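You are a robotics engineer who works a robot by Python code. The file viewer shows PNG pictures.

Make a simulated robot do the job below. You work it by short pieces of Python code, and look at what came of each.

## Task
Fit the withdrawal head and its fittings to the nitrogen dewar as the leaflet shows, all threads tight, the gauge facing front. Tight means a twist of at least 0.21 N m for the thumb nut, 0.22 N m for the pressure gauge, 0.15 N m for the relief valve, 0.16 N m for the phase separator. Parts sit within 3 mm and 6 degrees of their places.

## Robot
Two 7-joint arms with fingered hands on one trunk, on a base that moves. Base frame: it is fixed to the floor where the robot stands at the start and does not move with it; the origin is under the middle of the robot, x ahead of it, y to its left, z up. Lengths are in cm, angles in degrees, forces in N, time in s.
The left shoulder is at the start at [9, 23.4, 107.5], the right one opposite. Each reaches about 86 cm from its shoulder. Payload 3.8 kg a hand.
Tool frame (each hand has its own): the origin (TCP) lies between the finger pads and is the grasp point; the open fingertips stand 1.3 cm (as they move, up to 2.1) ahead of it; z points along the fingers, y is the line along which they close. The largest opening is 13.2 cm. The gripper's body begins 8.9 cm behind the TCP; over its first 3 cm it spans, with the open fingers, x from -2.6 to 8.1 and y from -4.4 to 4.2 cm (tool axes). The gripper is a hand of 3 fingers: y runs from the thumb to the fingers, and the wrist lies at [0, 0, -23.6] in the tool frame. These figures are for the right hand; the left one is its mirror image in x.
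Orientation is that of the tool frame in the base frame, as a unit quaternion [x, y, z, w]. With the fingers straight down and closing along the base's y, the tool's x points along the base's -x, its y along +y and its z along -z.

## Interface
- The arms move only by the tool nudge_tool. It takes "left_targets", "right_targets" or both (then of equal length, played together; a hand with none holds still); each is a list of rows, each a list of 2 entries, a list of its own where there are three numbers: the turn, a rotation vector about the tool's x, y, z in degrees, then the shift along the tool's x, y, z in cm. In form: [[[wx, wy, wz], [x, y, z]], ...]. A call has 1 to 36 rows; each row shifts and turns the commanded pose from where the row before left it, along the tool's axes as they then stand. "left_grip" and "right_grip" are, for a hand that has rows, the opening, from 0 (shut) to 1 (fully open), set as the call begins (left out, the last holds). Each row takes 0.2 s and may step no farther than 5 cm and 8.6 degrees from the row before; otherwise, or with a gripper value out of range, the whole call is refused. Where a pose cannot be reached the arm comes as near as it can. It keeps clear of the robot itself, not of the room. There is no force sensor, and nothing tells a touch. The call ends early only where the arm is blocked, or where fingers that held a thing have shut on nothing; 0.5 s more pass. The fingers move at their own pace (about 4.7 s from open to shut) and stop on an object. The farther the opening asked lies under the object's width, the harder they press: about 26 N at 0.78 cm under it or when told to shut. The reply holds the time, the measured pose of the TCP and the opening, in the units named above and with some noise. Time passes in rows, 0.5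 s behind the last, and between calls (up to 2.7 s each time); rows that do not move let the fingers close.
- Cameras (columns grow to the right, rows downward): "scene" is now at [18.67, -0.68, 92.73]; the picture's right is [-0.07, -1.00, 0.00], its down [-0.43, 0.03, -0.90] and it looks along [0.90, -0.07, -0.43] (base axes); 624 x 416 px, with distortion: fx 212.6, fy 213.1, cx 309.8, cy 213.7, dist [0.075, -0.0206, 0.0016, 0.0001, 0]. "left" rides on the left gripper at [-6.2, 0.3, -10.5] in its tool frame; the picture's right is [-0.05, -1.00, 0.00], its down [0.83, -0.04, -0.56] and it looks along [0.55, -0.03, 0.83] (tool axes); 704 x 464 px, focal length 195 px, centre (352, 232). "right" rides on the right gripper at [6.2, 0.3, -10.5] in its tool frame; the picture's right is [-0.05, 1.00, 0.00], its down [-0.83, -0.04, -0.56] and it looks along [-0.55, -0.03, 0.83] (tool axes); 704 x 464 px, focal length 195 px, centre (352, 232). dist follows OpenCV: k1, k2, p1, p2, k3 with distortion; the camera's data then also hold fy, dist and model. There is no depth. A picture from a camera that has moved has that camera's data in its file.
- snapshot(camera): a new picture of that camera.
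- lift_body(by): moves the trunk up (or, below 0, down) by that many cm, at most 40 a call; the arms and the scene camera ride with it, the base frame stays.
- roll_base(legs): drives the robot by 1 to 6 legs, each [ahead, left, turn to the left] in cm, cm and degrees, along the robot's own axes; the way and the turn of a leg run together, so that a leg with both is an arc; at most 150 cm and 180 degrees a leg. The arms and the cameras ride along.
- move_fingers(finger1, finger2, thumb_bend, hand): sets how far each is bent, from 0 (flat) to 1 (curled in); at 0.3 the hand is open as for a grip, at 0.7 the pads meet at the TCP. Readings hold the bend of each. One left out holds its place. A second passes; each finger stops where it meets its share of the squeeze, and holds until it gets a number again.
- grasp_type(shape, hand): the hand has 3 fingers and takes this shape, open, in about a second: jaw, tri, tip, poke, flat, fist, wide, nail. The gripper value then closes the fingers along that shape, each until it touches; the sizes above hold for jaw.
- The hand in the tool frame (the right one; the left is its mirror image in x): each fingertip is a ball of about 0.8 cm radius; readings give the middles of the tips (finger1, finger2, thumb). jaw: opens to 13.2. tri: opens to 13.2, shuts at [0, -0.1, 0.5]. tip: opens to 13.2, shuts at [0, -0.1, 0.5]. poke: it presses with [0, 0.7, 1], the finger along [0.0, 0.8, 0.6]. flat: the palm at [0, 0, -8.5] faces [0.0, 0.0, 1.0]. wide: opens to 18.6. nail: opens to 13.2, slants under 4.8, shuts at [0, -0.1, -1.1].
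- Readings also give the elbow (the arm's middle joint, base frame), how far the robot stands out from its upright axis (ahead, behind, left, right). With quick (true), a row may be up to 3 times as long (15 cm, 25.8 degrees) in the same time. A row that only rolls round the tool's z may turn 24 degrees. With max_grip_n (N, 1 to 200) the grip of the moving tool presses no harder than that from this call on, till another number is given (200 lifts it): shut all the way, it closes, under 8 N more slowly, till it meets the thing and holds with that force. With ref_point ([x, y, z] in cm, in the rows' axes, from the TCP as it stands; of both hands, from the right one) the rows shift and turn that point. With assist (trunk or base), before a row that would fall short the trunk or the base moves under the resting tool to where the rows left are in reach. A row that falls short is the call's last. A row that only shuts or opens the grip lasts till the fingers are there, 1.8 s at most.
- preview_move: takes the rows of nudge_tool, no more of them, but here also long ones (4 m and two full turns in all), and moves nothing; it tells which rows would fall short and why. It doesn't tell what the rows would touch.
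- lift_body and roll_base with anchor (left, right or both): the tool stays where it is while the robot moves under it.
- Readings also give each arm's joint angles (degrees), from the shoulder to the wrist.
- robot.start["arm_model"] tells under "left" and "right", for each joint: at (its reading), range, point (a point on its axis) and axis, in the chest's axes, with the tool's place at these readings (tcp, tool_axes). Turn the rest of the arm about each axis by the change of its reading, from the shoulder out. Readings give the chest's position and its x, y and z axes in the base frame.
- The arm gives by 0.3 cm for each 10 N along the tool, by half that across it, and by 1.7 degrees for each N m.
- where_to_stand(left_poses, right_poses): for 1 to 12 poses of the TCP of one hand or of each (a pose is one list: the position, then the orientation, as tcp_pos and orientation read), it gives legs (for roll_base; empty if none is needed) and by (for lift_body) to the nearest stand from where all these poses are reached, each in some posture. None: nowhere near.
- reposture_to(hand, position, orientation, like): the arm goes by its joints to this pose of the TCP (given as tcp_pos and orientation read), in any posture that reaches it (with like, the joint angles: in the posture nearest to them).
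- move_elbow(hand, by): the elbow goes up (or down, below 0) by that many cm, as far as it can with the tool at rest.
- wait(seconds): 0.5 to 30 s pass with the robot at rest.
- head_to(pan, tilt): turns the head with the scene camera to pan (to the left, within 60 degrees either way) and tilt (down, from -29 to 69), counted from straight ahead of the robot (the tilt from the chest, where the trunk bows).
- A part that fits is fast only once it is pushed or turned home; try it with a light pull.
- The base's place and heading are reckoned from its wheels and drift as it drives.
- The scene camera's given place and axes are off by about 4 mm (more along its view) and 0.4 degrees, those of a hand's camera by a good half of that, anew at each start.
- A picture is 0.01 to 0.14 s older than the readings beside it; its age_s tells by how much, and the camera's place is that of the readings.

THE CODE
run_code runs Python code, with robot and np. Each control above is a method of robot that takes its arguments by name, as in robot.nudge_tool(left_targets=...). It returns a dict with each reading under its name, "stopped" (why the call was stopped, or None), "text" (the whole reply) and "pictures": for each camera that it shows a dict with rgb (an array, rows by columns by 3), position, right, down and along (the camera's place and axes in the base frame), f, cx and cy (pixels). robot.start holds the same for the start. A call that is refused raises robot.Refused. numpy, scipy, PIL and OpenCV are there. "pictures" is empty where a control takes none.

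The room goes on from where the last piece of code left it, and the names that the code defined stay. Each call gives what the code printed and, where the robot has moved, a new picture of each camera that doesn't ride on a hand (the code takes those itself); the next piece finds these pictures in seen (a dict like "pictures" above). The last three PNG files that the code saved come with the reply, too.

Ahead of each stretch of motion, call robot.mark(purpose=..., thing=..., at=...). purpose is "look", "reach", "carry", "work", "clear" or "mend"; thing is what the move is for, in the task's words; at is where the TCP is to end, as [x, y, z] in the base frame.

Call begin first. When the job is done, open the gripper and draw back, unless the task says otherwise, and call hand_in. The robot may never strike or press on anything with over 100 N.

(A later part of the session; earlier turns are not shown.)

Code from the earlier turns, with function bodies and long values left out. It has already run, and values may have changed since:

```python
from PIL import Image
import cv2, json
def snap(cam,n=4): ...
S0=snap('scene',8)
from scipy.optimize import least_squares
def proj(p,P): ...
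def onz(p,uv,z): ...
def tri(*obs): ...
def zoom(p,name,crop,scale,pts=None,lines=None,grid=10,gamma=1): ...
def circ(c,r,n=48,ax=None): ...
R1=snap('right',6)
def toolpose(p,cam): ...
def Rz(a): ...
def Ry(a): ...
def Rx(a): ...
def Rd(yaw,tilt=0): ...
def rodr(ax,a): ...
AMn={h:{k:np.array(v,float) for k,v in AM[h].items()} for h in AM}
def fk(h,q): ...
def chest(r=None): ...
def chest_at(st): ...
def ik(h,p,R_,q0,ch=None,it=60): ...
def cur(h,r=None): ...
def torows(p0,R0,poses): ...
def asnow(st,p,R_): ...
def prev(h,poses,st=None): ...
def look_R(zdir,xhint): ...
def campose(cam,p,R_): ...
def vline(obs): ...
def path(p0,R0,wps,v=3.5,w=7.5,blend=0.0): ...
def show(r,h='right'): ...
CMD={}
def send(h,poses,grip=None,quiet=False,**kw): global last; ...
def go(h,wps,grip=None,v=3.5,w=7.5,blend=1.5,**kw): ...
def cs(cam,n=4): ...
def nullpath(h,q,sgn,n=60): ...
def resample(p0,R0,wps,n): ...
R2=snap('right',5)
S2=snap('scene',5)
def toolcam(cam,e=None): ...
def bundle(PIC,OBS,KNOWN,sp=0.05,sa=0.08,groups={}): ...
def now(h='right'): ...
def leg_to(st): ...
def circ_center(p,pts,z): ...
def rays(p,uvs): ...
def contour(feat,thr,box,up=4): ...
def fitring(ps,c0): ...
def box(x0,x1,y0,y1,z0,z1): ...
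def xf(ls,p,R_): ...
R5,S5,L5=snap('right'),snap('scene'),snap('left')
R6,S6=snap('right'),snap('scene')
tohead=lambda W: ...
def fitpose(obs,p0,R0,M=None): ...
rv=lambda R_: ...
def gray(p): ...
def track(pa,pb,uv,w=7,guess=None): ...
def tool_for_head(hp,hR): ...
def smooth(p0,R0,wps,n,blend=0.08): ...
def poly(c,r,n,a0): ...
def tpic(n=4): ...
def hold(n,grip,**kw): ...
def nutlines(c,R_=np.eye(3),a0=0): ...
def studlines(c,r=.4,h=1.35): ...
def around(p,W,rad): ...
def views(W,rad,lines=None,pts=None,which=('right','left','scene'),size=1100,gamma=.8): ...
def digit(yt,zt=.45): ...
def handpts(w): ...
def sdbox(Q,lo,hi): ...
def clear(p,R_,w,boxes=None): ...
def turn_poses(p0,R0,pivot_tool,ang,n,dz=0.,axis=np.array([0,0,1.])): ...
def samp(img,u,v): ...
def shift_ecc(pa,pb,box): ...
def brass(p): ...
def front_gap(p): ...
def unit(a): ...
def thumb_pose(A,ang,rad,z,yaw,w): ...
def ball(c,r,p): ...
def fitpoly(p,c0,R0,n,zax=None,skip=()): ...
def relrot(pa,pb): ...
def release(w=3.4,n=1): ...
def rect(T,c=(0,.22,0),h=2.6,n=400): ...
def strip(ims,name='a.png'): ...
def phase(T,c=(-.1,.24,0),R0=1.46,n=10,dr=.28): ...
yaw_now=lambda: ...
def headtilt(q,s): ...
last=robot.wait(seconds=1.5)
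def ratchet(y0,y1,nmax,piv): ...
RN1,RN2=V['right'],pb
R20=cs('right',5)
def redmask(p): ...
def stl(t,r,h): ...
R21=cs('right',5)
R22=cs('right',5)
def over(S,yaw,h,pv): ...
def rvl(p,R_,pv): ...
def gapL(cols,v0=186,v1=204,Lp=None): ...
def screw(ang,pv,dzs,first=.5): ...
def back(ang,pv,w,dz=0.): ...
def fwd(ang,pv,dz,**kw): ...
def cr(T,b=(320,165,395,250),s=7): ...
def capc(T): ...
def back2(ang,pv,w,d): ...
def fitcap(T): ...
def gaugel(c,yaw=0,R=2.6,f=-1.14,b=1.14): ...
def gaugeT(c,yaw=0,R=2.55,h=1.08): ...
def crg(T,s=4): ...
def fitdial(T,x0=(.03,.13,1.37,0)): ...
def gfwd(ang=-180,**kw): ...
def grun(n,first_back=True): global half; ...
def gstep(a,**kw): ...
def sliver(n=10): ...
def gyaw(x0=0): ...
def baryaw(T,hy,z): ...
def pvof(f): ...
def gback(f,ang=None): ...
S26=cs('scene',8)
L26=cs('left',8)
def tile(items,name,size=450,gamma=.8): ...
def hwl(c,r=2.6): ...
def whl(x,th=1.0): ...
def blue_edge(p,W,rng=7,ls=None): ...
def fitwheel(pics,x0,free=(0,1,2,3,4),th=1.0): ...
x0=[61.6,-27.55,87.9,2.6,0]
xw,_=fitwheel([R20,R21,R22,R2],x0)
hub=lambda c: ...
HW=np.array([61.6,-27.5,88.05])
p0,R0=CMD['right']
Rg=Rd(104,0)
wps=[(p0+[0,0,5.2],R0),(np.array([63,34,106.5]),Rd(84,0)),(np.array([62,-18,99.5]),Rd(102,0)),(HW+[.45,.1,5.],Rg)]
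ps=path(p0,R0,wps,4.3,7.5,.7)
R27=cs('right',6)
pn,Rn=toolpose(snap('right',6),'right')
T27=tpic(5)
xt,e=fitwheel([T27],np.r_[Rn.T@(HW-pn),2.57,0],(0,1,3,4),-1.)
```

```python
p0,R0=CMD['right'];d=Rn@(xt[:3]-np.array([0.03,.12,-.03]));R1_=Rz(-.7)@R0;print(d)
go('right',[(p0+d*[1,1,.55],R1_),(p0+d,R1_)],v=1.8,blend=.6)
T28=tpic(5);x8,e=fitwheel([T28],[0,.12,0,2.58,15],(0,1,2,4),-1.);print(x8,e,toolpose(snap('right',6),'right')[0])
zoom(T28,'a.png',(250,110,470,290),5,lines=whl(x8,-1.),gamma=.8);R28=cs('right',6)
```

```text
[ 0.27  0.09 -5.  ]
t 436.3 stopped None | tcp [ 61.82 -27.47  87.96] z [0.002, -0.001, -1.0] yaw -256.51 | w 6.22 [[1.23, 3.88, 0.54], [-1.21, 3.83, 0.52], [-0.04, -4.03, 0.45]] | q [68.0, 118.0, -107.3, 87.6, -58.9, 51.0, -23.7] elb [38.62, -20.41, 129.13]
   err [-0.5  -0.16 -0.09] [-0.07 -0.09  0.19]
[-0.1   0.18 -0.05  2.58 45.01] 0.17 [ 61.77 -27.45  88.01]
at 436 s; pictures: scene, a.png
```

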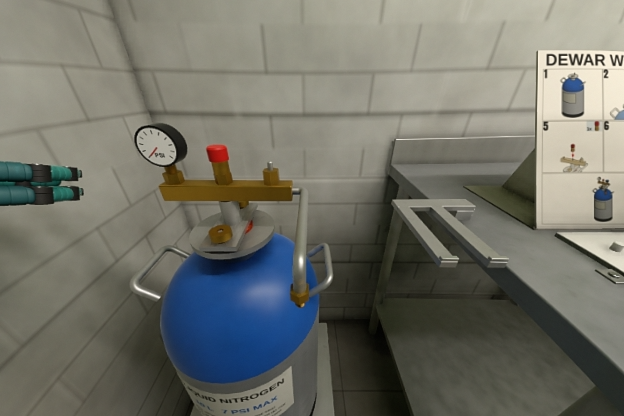

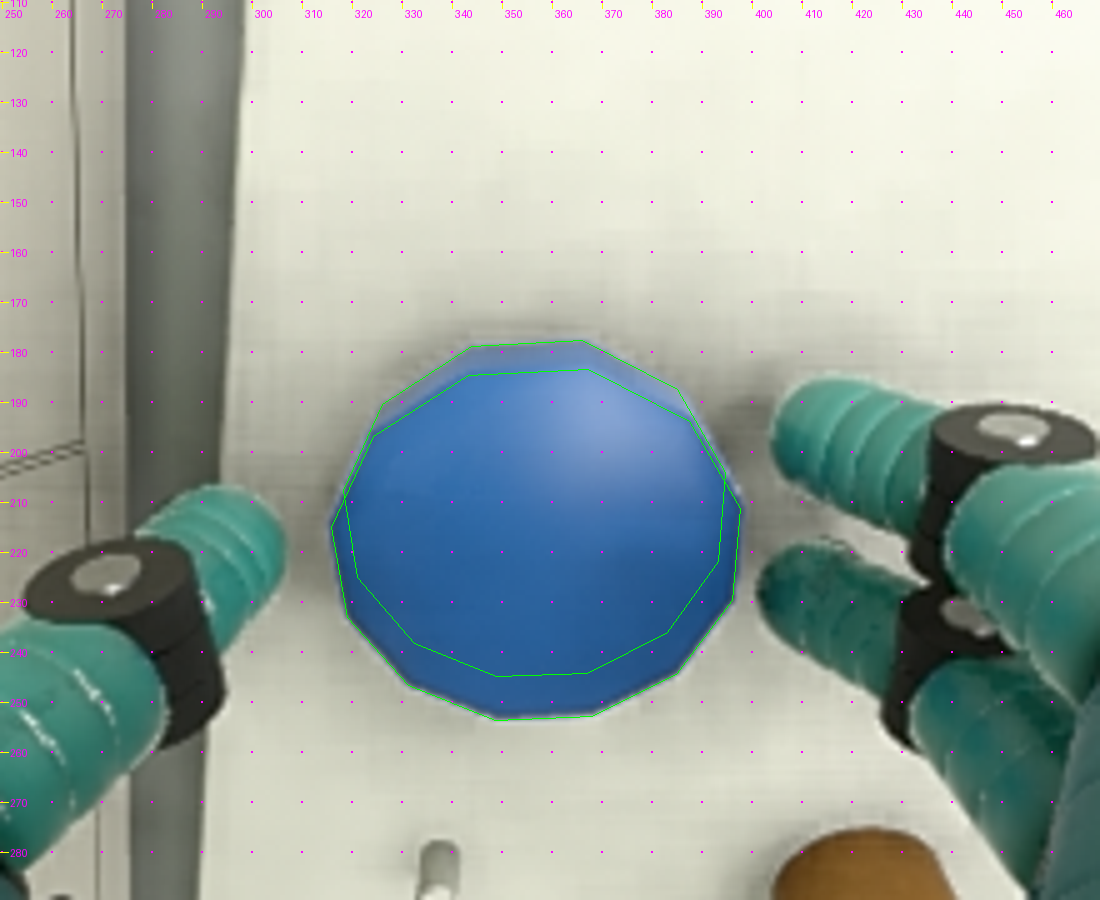

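```python
p0,R0=CMD['right'];p1=p0+R0@np.array([-.1,.05,-.03])
send('right',[(p1,R0)]*4,grip=0,max_grip_n=15)
T=tpic(4);print(fitwheel([T],[0,.12,0,2.58,15],(0,1,2,4),-1.))
if 4.0<last['right_gripper_width']<5.2:
    robot.mark(purpose="carry",thing="handwheel",at=[67.9,38.2,100.5])
    go('right',[(p1+[0,0,2.2],R0),(p1+[0,0,5],R0)],v=1.3,blend=0)
T29=tpic(4);x9,e=fitwheel([T29],[0,.12,0,2.58,15],(0,1,2,4),-1.);print(x9,e);zoom(T29,'a.png',(250,110,470,290),4,lines=whl(x9,-1.),gamma=.8);R29=cs('right',5)
wv=np.r_[x9[:2],0];p0,R0=CMD['right'];OFFD=np.array([.3,.2,.1])
VS=tri((L26,(104.9,219.0)),(S26,(269.7,161.7)));print(VS);VS=VS[0]
wps=[(np.array([62.3,-21,99.]),Rd(103,0)),(np.array([62.5,10,103.]),Rd(102,0)),(np.array([66,32,103.5]),Rd(102,0)),over(VS,102,2.42+2.2,wv),over(VS,102,2.42+.6,wv)]
ps=path(p0,R0,wps,4,8,1.);print(len(ps))
print(prev('right',ps));print(np.array([p for p,_ in ps]).round(1)[-5:])
```

```text
t 437.6 stopped None | tcp [ 61.71 -27.39  87.95] z [0.005, -0.004, -1.0] yaw -256.51 | w 4.37 [[1.25, 3.08, 0.52], [-1.26, 2.97, 0.53], [0.07, -3.01, 0.4]] | q [68.0, 118.3, -107.1, 88.2, -59.2, 51.0, -23.3] elb [38.28, -20.63, 129.4]
   err [-0.54 -0.17 -0.13] [-0.21 -0.27  0.19]
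(array([-0.04,  0.09,  0.12,  2.58, 45.38]), 0.21)
t 439.0 stopped None | tcp [ 61.6  -27.34  93.17] z [0.005, -0.004, -1.0] yaw -256.51 | w 4.39 [[1.25, 3.08, 0.52], [-1.26, 2.97, 0.53], [0.07, -3.01, 0.4]] | q [73.3, 123.5, -103.3, 89.6, -63.0, 60.3, -21.6] elb [35.66, -20.86, 130.06]
   err [-0.65 -0.12  0.09] [-0.21 -0.27  0.19]
[-0.02  0.14  0.07  2.58 15.68] 0.23
(array([67.78, 38.27, 98.05]), array([-0.08, -0.06, -0.02, -0.08]))
19
every row is in reach
right fingertips at the last pose, as now bent (base frame): [[66.0, 36.6, 100.6], [65.7, 39.0, 100.6], [71.8, 39.0, 100.7]]
[[ 65.2  26.8 103.4]
 [ 65.9  30.7 103.4]
 [ 66.9  34.4 103.2]
 [ 68.   37.8 102.5]
 [ 68.2  38.5 101.2]]
at 439 s; pictures: scene, a.png
```

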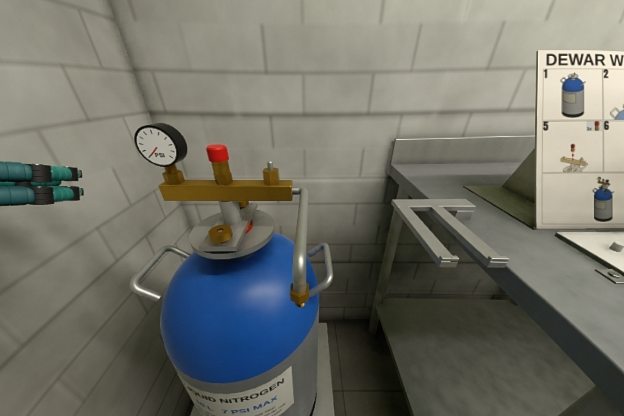

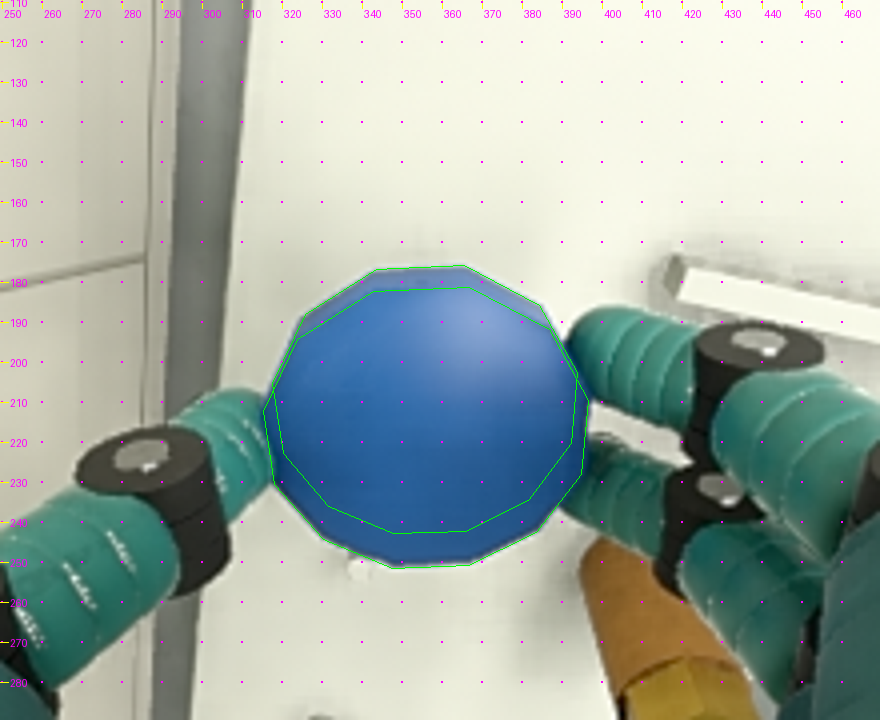

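```python
r=send('right',ps)
pn,Rn=toolpose(snap('right',6),'right');print(pn,pn+Rn@(wv+[0,0,2.45]))
V=views(VS+[0,0,1.],4,size=1100);print(fitwheel([tpic(4)],[0,.12,0,2.58,15],(0,1,2,4),-1.))
```

```text
t 443.2 stopped None | tcp [ 67.91  38.48 101.02] z [0.0, -0.0, -1.0] yaw -258.23 | w 4.35 [[1.25, 3.08, 0.52], [-1.26, 2.97, 0.53], [0.07, -3.01, 0.4]] | q [97.2, 46.0, -73.7, 90.0, -82.8, 90.8, 72.7] elb [61.98, 9.06, 123.72]
   err [-0.31  0.   -0.15] [ 0.    0.   -0.23]
[ 67.87  38.41 100.98] [67.73 38.41 98.53]
(array([-0.03,  0.13,  0.1 ,  2.58, 46.77]), 0.37)
at 443 s; pictures: scene, a.png, b.png, c.png
```

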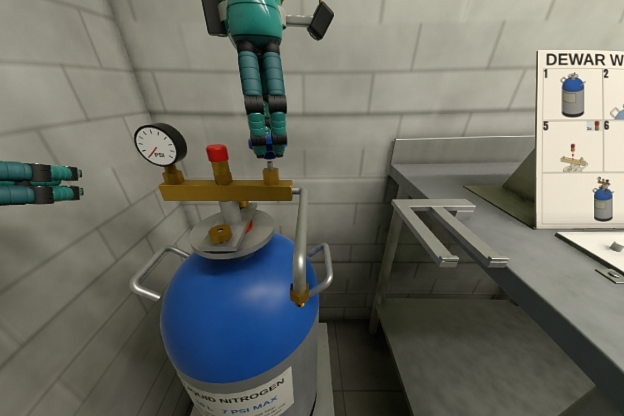

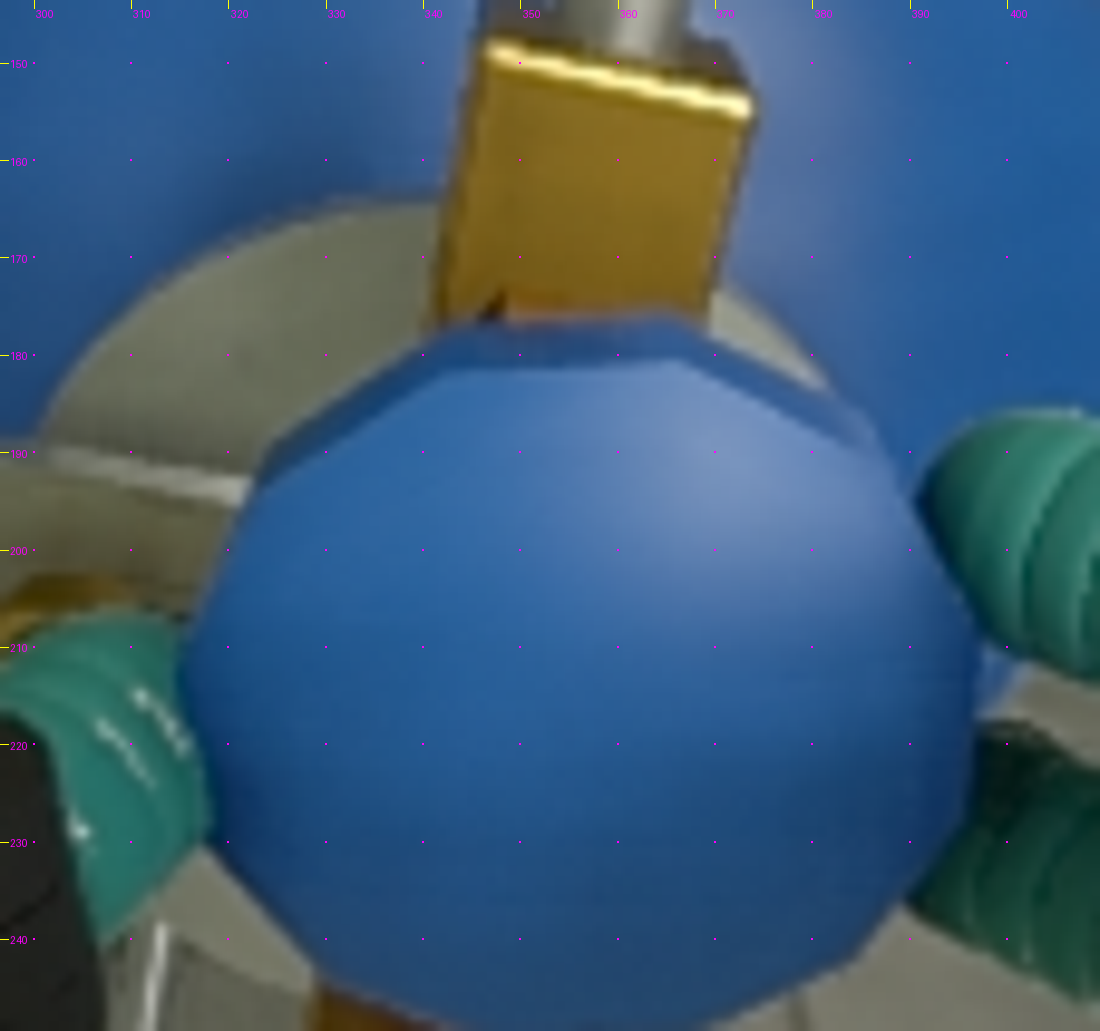

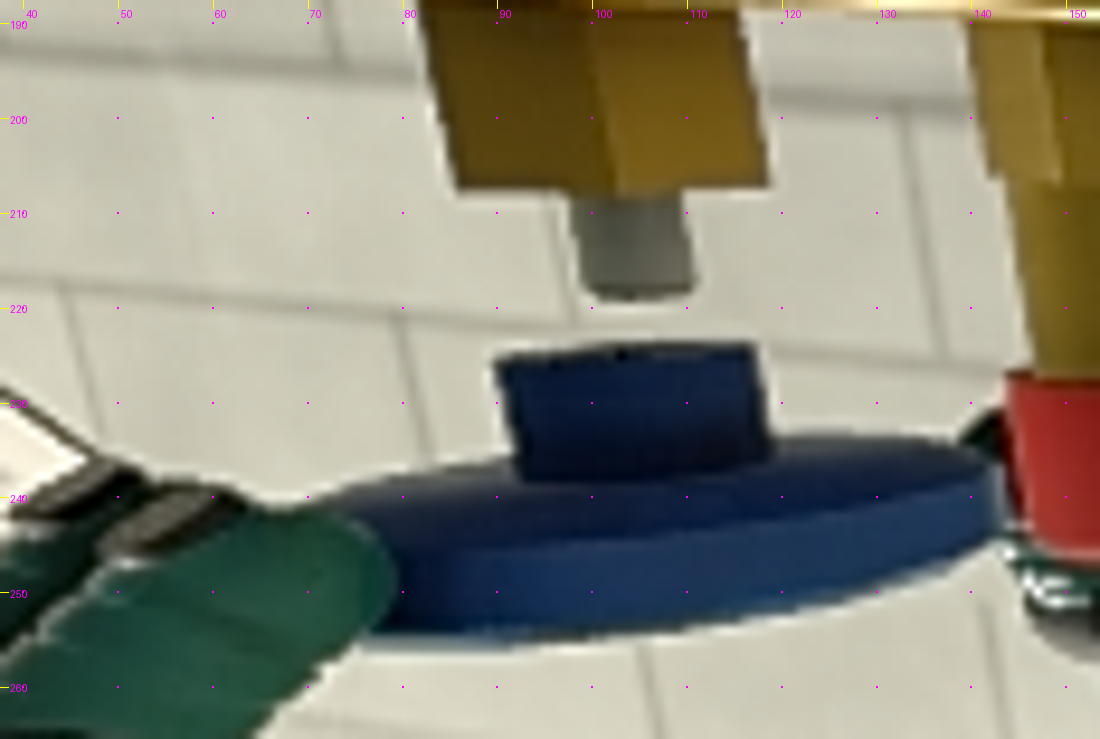

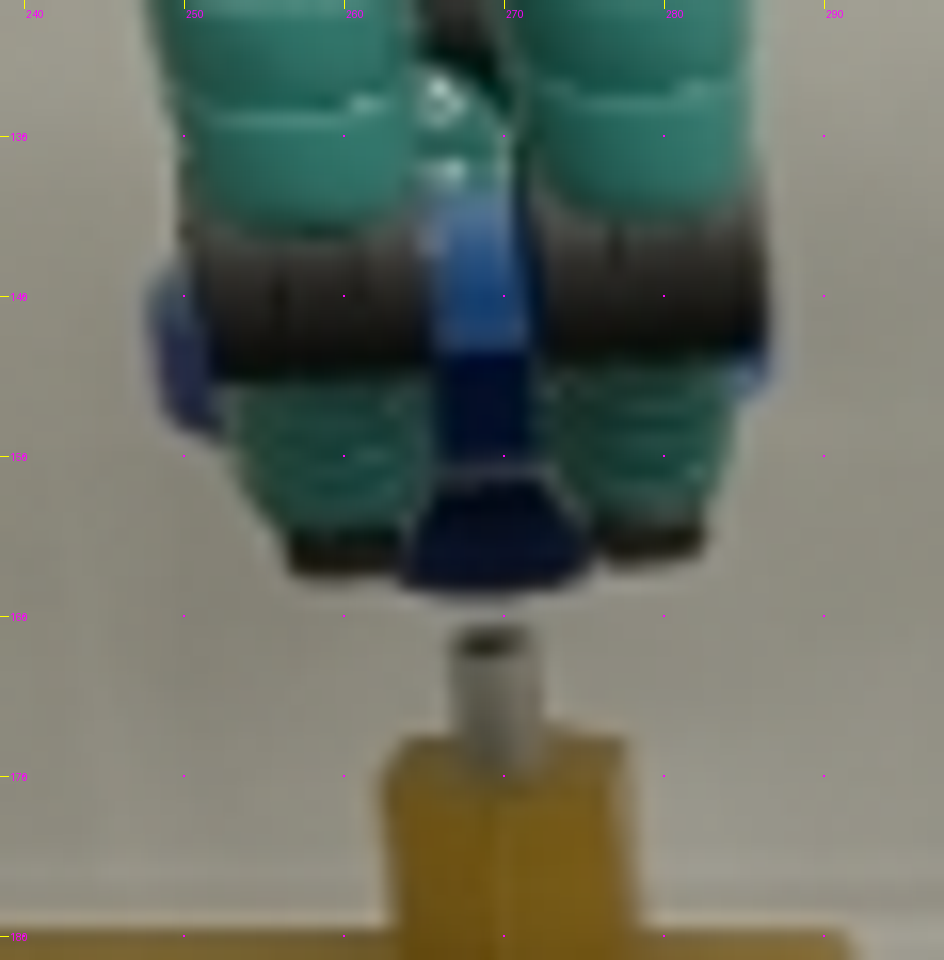

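```python
s_,e=tri((V['left'],(105.0,218.7)),(V['scene'],(269.4,161.6)));b_,e2=tri((V['left'],(103.85,224.5)),(V['scene'],(269.2,157.0)));print(s_,b_,b_-s_,e,e2)
print(proj(V['scene'],b_+[0,0,1.9]),proj(V['scene'],poly(b_+[0,0,1.9],2.58,12,-3))[:,0].min(),proj(V['scene'],poly(b_+[0,0,1.9],2.58,12,-3))[:,0].max(),proj(V['left'],poly(b_+[0,0,1.9],2.58,12,-3))[:,0].max())
d=s_-b_
if np.abs(d[:2]).max()<.3:
    p0,R0=CMD['right'];gapz=-d[2];d[2]=0
    send('right',[(p0+d+[0,0,-z],R0) for z in (gapz*.5,gapz,gapz+.28,gapz+.55)])
V=views(VS+[0,0,.5],4,size=900);print(fitwheel([tpic(4)],[0,.12,0,2.58,15],(0,1,2,4),-1.))
```

```text
[67.78 38.29 98.04] [67.67 38.23 98.67] [-0.12 -0.07  0.63] [-0.12 -0.13 -0.04 -0.14] [0.2  0.29 0.06 0.2 ]
[[267.77 142.9 ]] 248.39383539427672 287.04268623507903 143.90000240180106
t 444.3 stopped None | tcp [68.05 38.39 99.98] z [-0.0, 0.003, -1.0] yaw -258.23 | w 4.35 [[1.25, 3.08, 0.52], [-1.26, 2.97, 0.53], [0.07, -3.01, 0.4]] | q [96.2, 45.7, -74.2, 89.8, -83.7, 89.7, 72.6] elb [62.24, 9.48, 123.09]
   err [-0.29 -0.15 -0.01] [ 0.16  0.02 -0.23]
(array([-0.04,  0.12,  0.1 ,  2.58, 15.47]), 0.29)
at 444 s; pictures: scene, a.png, b.png, c.png
```

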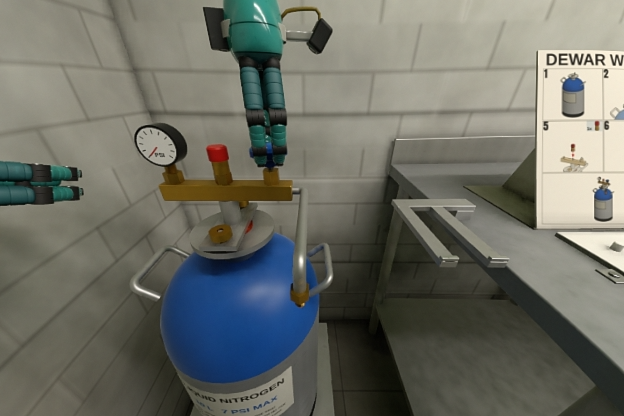

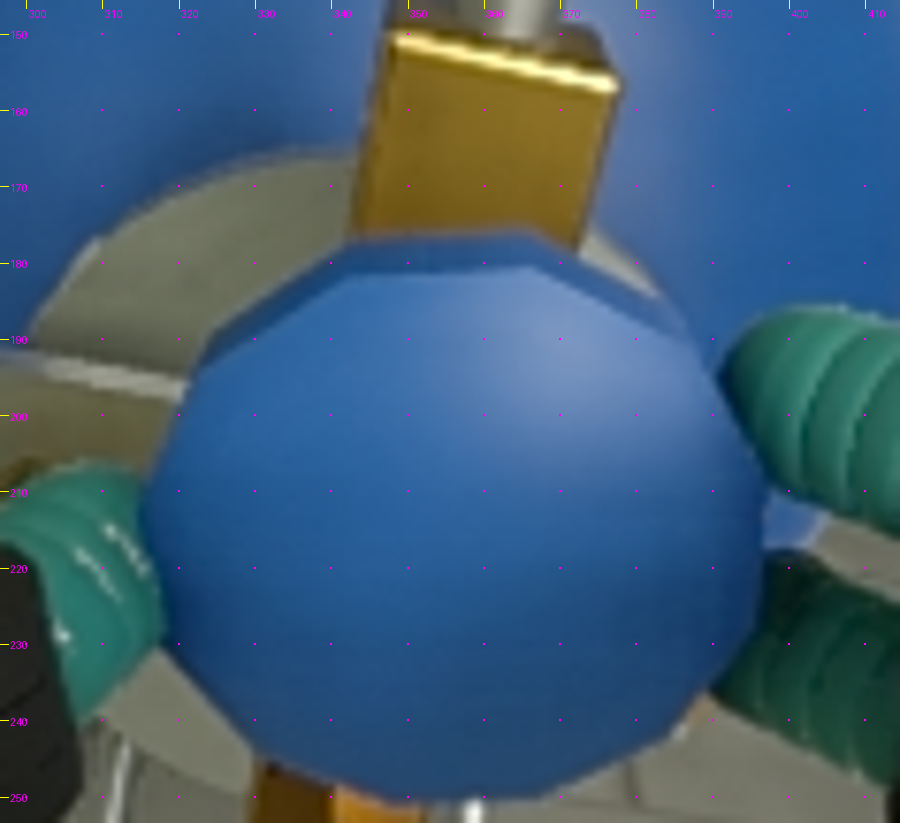

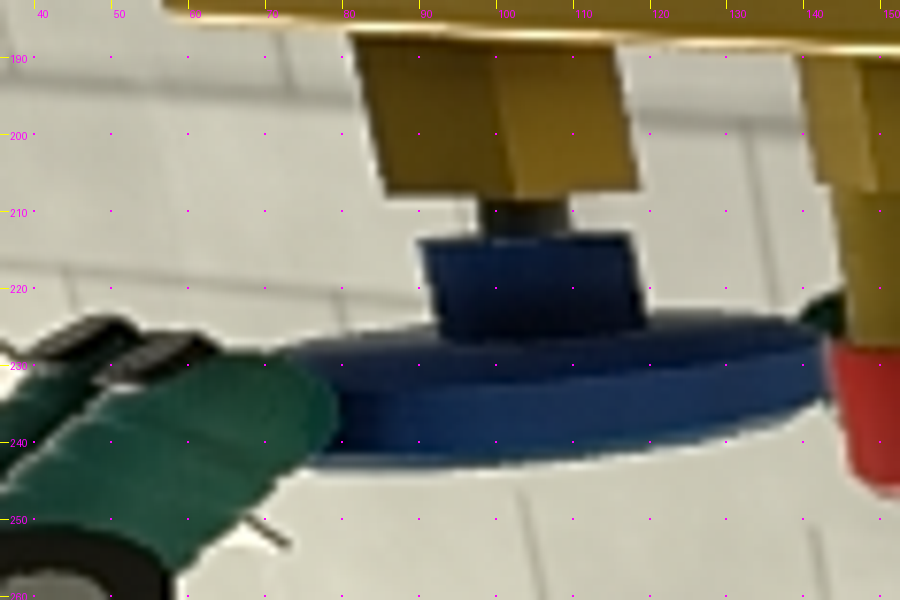

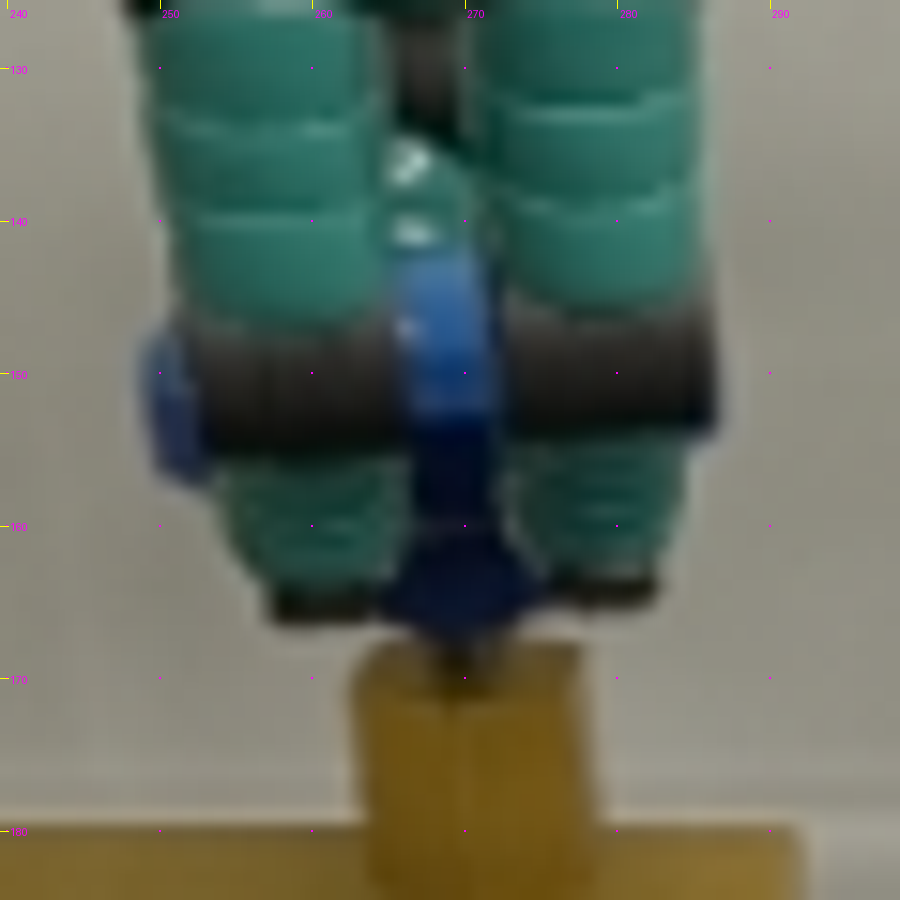

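```python
robot.mark(purpose="work",thing="handwheel",at=[68.0,38.4,99.3])
pW,RW=CMD['right']
def wlook():
    Lp=snap('left',6);T=tpic(4);print(fitwheel([T],[0,.12,0,2.58,15],(0,1,2,4),-1.),toolpose(snap('right',6),'right')[0]-CMD['right'][0]);return np.hstack([cr(Lp,(40,185,150,255),7),cr(T,(300,160,420,258),5)])
send('right',[(pW+[0,0,-z],RW) for z in (.2,.45,.7,.95)],grip=0,max_grip_n=24)
Image.fromarray(wlook()).save('a.png')
```

```text
t 445.4 stopped None | tcp [68.01 38.52 99.14] z [0.001, 0.002, -1.0] yaw -258.23 | w 4.26 [[1.18, 3.0, 0.58], [-1.1, 2.91, 0.56], [0.07, -3.01, 0.4]] | q [95.5, 45.6, -74.5, 90.0, -84.3, 89.2, 72.6] elb [61.98, 9.05, 122.91]
   err [-0.33 -0.02  0.1 ] [ 0.09 -0.07 -0.23]
(array([-0.01,  0.11,  0.  ,  2.58, 44.53]), 0.27) [-0.26 -0.06  0.15]
at 445 s; pictures: scene, a.png
```

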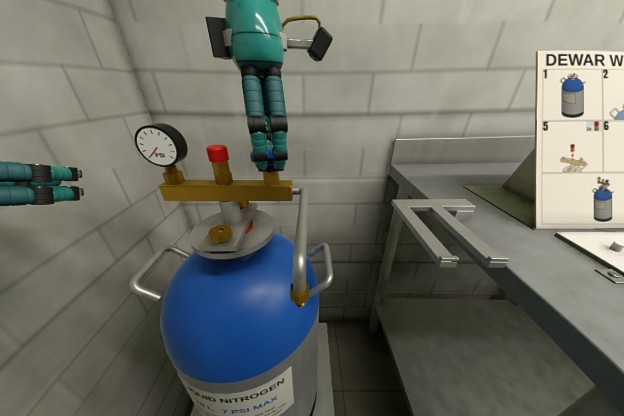

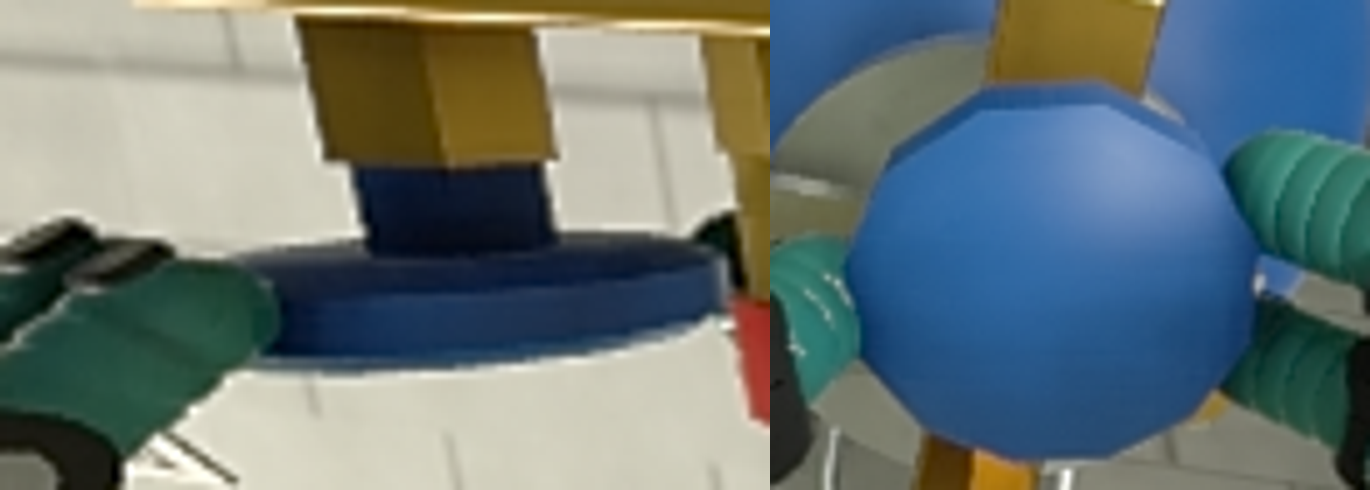

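```python
send('right',[(pW+[0,0,-z],RW) for z in (1.2,1.45)],grip=0);i1=wlook()
send('right',[(pW+[0,0,-z],RW) for z in (1.0,.6,.42,.3)],grip=0);i2=wlook()
Image.fromarray(np.vstack([i1,i2])).save('a.png')
```

```text
t 445.9 stopped None | tcp [67.92 38.6  99.06] z [0.001, 0.004, -1.0] yaw -258.39 | w 4.29 [[1.18, 3.0, 0.58], [-1.17, 2.82, 0.37], [0.05, -2.92, 0.38]] | q [95.4, 45.5, -74.5, 89.9, -84.5, 89.0, 72.5] elb [62.29, 8.88, 122.57]
   err [-0.42  0.06  0.52] [ 0.25 -0.06 -0.39]
(array([-0.  ,  0.1 , -0.07,  2.58, 45.04]), 0.26) [-0.22 -0.06  0.58]
t 446.9 stopped None | tcp [67.92 38.54 99.26] z [0.001, 0.002, -1.0] yaw -258.23 | w 4.29 [[1.18, 3.0, 0.58], [-1.26, 2.9, 0.49], [0.0, -2.93, 0.45]] | q [95.8, 45.7, -74.4, 90.1, -84.2, 89.4, 72.7] elb [62.22, 8.88, 123.04]
   err [-0.42 -0.   -0.43] [ 0.09 -0.07 -0.23]
(array([-0.01,  0.11,  0.05,  2.58, 44.93]), 0.23) [-0.25 -0.11 -0.46]
at 447 s; pictures: scene, a.png
```

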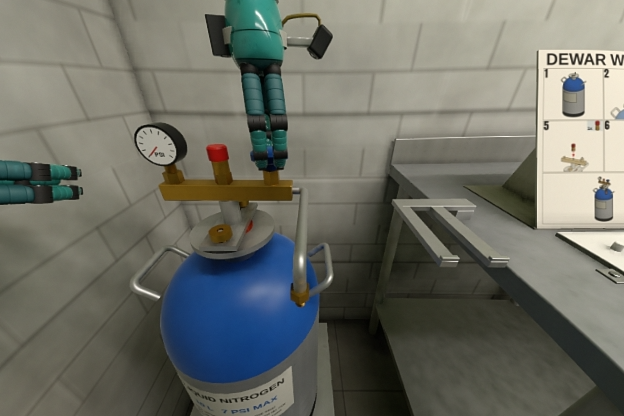

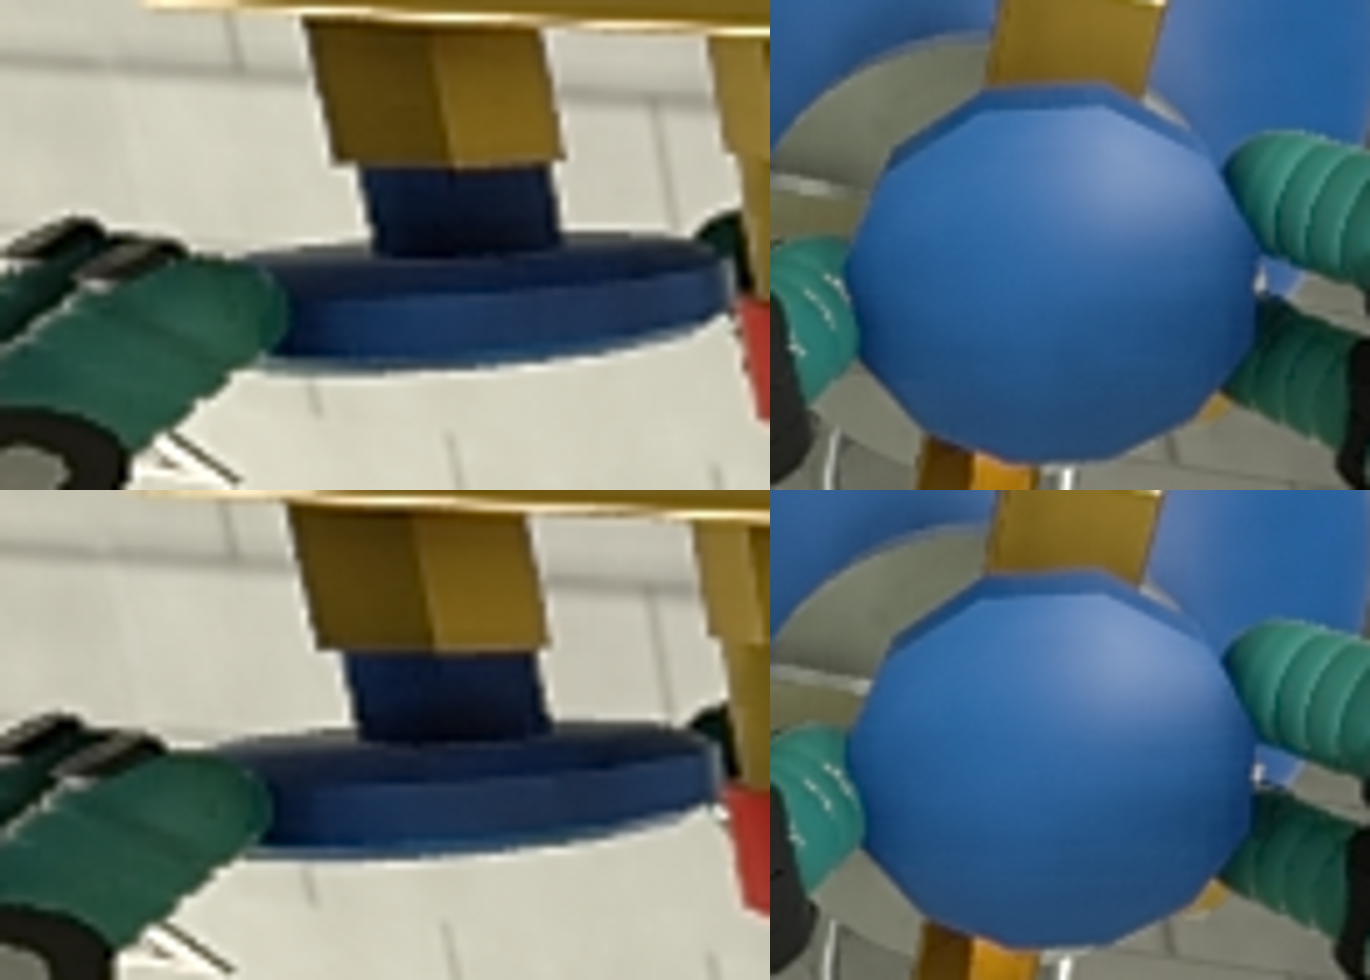

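```python
robot.mark(purpose="clear",thing="handwheel",at=[68.0,38.4,103])
r=send('right',[(pW+[0,0,-.55],RW)]*3,grip=6.3/13.2)
Image.fromarray(wlook()).save('a.png')
print(r['text']);print([ (j['range']) for j in robot.start['arm_model']['right']['joints']] if 'joints' in robot.start['arm_model']['right'] else robot.start['arm_model']['right'])
S30=cs('scene',8);R30=cs('right',8);L30=cs('left',8)
SP=np.array([51.8,34.2,88.7]);SE=np.array([53.98,-20.4,85.65])
def sepl(b,ph=0): return [circ(b,1.55),circ(b+[0,0,5.35],1.55),poly(b+[0,0,5.35],1.6,6,ph),poly(b+[0,0,6.9],1.6,6,ph)]
tile([(p,SP+[0,0,1],3,stl(SP+[0,0,1.2],.45,1.2)) for p in (S30,R30,RN2)]+[(p,SE+[0,0,3.5],4.5,sepl(SE)) for p in (R27,R28,R22)],'b.png')
```

```text
t 448.6 stopped None | tcp [68.04 38.26 99.25] z [0.003, 0.0, -1.0] yaw -258.23 | w 6.29 [[1.19, 4.0, 0.61], [-1.14, 3.93, 0.5], [-0.02, -4.09, 0.34]] | q [95.5, 45.8, -74.4, 90.2, -84.3, 89.3, 72.7] elb [62.11, 9.11, 123.06]
   err [-0.3  -0.28 -0.19] [ 0.02 -0.16 -0.23]
(array([-0.1 ,  0.1 , -0.02,  2.58, 14.63]), 0.21) [-0.35 -0.12 -0.35]
t: 448.6
left_tcp_pos: [65.81, 64.37, 96.39]
left_orientation: [0.824, -0.1, 0.554, 0.066]
left_gripper_width: 1.64
left_shape: jaw
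left_bend: [0.66, 0.66, 0.65]
left_fingertips: [[-1.21, 1.54, 0.47], [1.2, 1.51, 0.53], [0.0, -1.73, 0.39]]
left_joint angles: [22.8, 16.4, 3.3, 115.5, 42.1, -64.7, -108.4]
left_elbow: [20.08, 65.34, 88.26]
right_tcp_pos: [68.04, 38.26, 99.25]
right_orientation: [0.776, -0.631, 0.001, -0.001]
right_gripper_width: 6.29
right_shape: jaw
right_bend: [0.51, 0.51, 0.51]
right_fingertips: [[1.19, 4.0, 0.61], [-1.14, 3.93, 0.5], [-0.02, -4.09, 0.34]]
right_joint angles: [95.5, 45.8, -74.4, 90.2, -84.3, 89.3, 72.7]
right_elbow: [62.11, 9.11, 123.06]
right joints allow a turn about the tool's z of: [100.0, -240.0]
trunk travel left (down, up): [-47.8, 0.3]
robot x, y, heading: [19.52, 30.53, 20.1]
stands out: [58.0, 28.0, 38.5, 41.4]
chest position: [17.9, 30.16, 118.03]
chest axes: [[0.931, 0.3384, -0.1367], [-0.3416, 0.9398, 0.0], [0.1285, 0.0467, 0.9906]]
head pan, tilt: [-22.1, 29.9]
{'at': [110.71, 82.55, -43.47, 123.78, -61.29, 110.07, 165.12], 'range': [[-66.0, 170.0], [-23.0, 147.0], [-147.0, 147.0], [2.0, 144.0], [-164.0, 164.0], [-115.0, 115.0], [-172.0, 172.0]], 'point': [[2.0, -17.39, 0.0], [3.91, -23.48, 2.64], [7.68, -31.45, 6.6], [17.45, -48.47, 18.13], [19.48, -40.97, 24.38], [20.62, -22.61, 32.81], [23.15, -22.6, 27.93]], 'axis': [[0.0, -0.9553, 0.2955], [0.3536, -0.2764, -0.8936], [0.3899, -0.8248, 0.4095], [-0.8603, -0.1678, 0.4814], [0.0561, 0.9074, 0.4165], [-0.8577, 0.2574, -0.4451], [0.4608, 0.0008, -0.8875]], 'slides': [False, False, False, False, False, False, False], 'tcp': [31.51, -22.59, 11.83], 'tool_axes': [[-0.8875, 0.0007, -0.4608], [0.0002, 1.0, 0.001], [0.4608, 0.0008, -0.8875]]}
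at 449 s; pictures: scene, a.png, b.png
```

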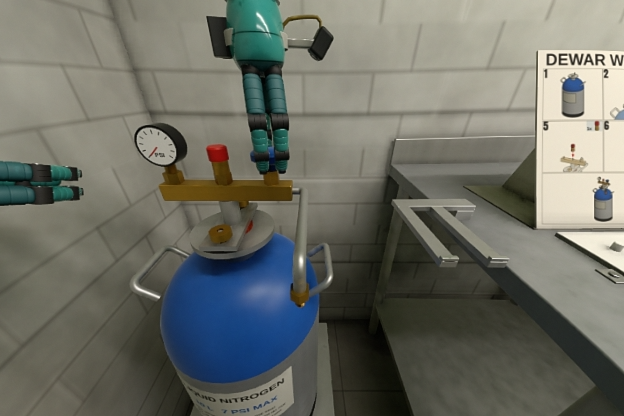

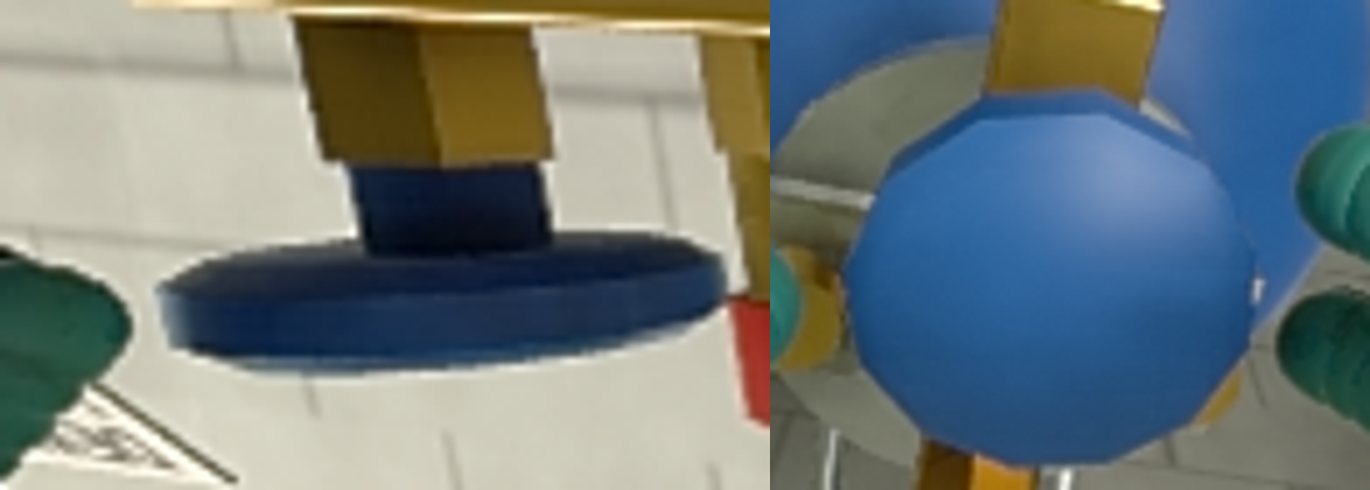

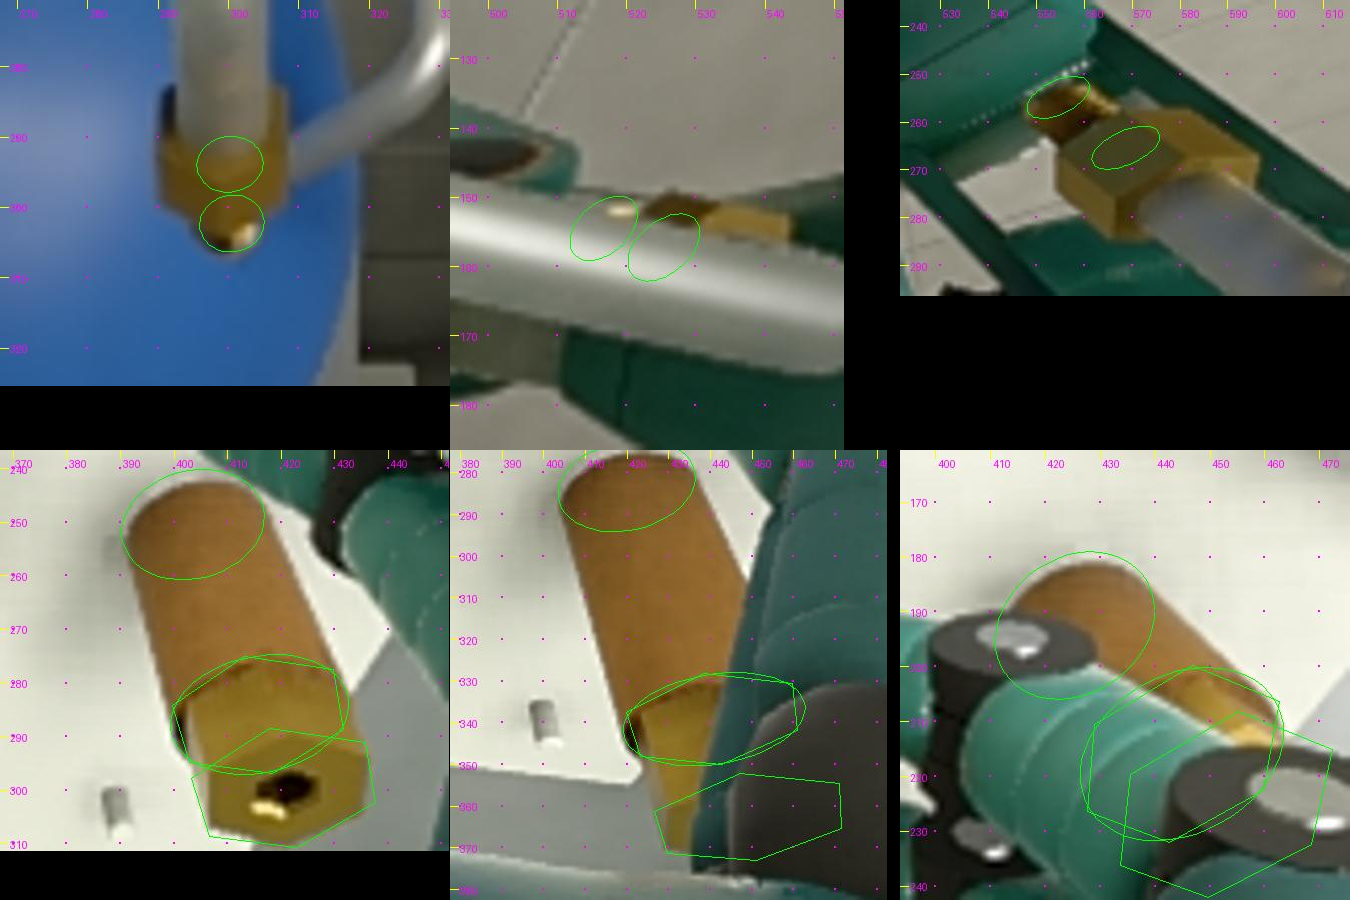

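```python
def Rs(az,pit,down=True):
    a,p=np.radians([az,pit]);return look_R([np.cos(p)*np.cos(a),np.cos(p)*np.sin(a),-np.sin(p)],[0,0,-1 if down else 1])
sv=np.array([0,0.1,.45])
def Ps(A,az,pit,down=True): R_=Rs(az,pit,down);return np.array(A)-R_@sv,R_
AX=np.array([51.8,34.25,86.3])
import time;t0=time.time()
def sweep(st,pit,down,q0s=((40,40,-20,80,0,20,100),(60,70,-70,80,-60,50,100),(60,70,-70,80,-60,50,-80))):
    ch=chest_at(st);best=None;lo,hi=AMn['right']['range'].T
    for q0 in q0s:
        q,e,ea,pts=ik('right',*Ps(AX,30,pit,down),q0,ch)
        if e>.1 or ea>.5: continue
        res={30:(q,pts)}
        for sg in (1,-1):
            qq=q
            for az in range(30+10*sg,30+130*sg,10*sg):
                qq,e,ea,pts=ik('right',*Ps(AX,az,pit,down),qq,ch,it=25)
                if e>.1 or ea>.5 or np.minimum(qq-lo,hi-qq).min()<2 or qq[3]<20: break
                res[az]=(qq,pts)
        if best is None or len(res)>len(best): best=res
    return best
for st in ((0,23.4,20),(0,35,10),(5,38,0),(0,38,0),(-5,38,0)):
    for pit in (30,45):
        for down in (True,False):
            b=sweep(st,pit,down)
            if b: print(st,pit,down,min(b),max(b),b[min(b)][0].round(),b[30][0].round(),b[max(b)][0].round())
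print(time.time()-t0)
```

```text
(0, 23.4, 20) 30 True -50 130 [  96.   -3. -113.   46.   72. -104.   51.] [  79.   45. -101.  116.    1.  -72.   21.] [ 75.  33. -80.  35. -28.  83. -20.]
(0, 23.4, 20) 30 False -30 130 [ 39. -19. -23.  73. -64. -97. 165.] [ 17.   4. -23. 114. -12. -63. 110.] [ 64.  27. -35.  36. 109. -93. -11.]
(0, 23.4, 20) 45 True -70 140 [  95.   -5. -107.   25.   85. -102.   48.] [  98.   44. -112.  113.   26.  -59.   23.] [ 86.  32. -99.  38. -25.  80. -23.]
(0, 23.4, 20) 45 False -70 120 [  95.   -6. -109.   22.  -93.  102.   47.] [  81.   47.  -92.  114. -155.   67.    6.] [  63.   41.  -51.   66.  -70.   72. -166.]
(0, 35, 10) 30 True -70 120 [  96.   -4. -116.   41.   81. -106.   54.] [  76.   55. -101.  120.   -7.  -59.   17.] [ 72.  39. -76.  44. -31.  81. -19.]
(0, 35, 10) 30 False -40 120 [ 34. -18. -23.  81. -65. -97. 161.] [ 16.  17. -22. 119.   5. -59. 106.] [ 60.  32. -36.  45. 112. -92.  -8.]
(0, 35, 10) 45 True -90 140 [  95.   -2. -109.   26.   92. -105.   55.] [  96.   52. -114.  118.   18.  -50.   17.] [ 85.  28. -97.  29. -31.  91. -31.]
(0, 35, 10) 45 False -90 110 [  95.   -3. -111.   24.  -86.  105.   54.] [  63.   54.  -73.  118. -156.   61.  -18.] [  59.   44.  -49.   71.  -71.   73. -166.]
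(5, 38, 0) 30 True -20 130 [  53.   17.  -71.  106.  -14. -112.    3.] [ 68.  51. -92. 123.  -8. -57.   5.] [ 79.  24. -89.  29. -27.  95. -30.]
(5, 38, 0) 30 False -40 130 [ 27. -19. -36.  87. -65. -97. 159.] [ 16.  20. -30. 122.   8. -58. 106.] [  70.   21.  -48.   30.  115. -102.  -22.]
(5, 38, 0) 45 True -90 140 [ 101.   -3. -112.   44.   97. -102.   64.] [  98.   46. -115.  122.   15.  -50.   18.] [ 88.  26. -98.  41. -33.  87. -30.]
(5, 38, 0) 45 False -90 110 [ 102.   -4. -113.   43.  -81.  101.   63.] [  61.   48.  -72.  122. -157.   63.  -24.] [  61.   39.  -52.   75.  -72.   74. -166.]
(0, 38, 0) 30 True -70 110 [  93.  -12. -108.   31.   66. -105.   44.] [  81.   49. -103.  114.   -7.  -50.   17.] [ 75.  32. -79.  41. -29.  77. -17.]
(0, 38, 0) 30 False -40 110 [ 36. -18. -29.  78. -60. -94. 161.] [ 24.  21. -30. 113.  12. -55. 107.] [ 63.  26. -38.  41. 112. -88.  -7.]
(0, 38, 0) 45 True -80 120 [  97.   -6. -106.   34.   83. -100.   49.] [ 102.   44. -119.  112.   18.  -40.   18.] [ 87.  29. -99.  40. -26.  77. -19.]
(0, 38, 0) 45 False -80 100 [  98.   -6. -109.   32.  -94.   99.   48.] [  66.   47.  -74.  112. -151.   56.  -27.] [  65.   39.  -55.   68.  -70.   68. -163.]
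(-5, 38, 0) 30 True -60 100 [  87.  -10.  -93.   29.   42. -100.   33.] [  85.   47. -106.  104.   -6.  -42.   20.] [ 76.  27. -76.  28. -29.  76. -15.]
(-5, 38, 0) 30 False -40 100 [ 45. -18. -23.  66. -57. -90. 165.] [ 31.  22. -30. 103.  17. -51. 107.] [ 67.  22. -35.  29. 110. -84.  -8.]
(-5, 38, 0) 45 True -60 100 [ 95.   2. -98.  46.  64. -94.  38.] [ 106.   40. -124.  100.   19.  -30.   21.] [  88.   33. -101.   45.  -21.   62.   -8.]
(-5, 38, 0) 45 False -50 100 [ 56. -21. -10.  58. -48. -98. 166.] [ 44.  26. -35. 100.  27. -68. 113.] [ 67.  26. -40.  46.  98. -80.   8.]
6.463919401168823
at 449 s; pictures: none, as the robot has not moved
```

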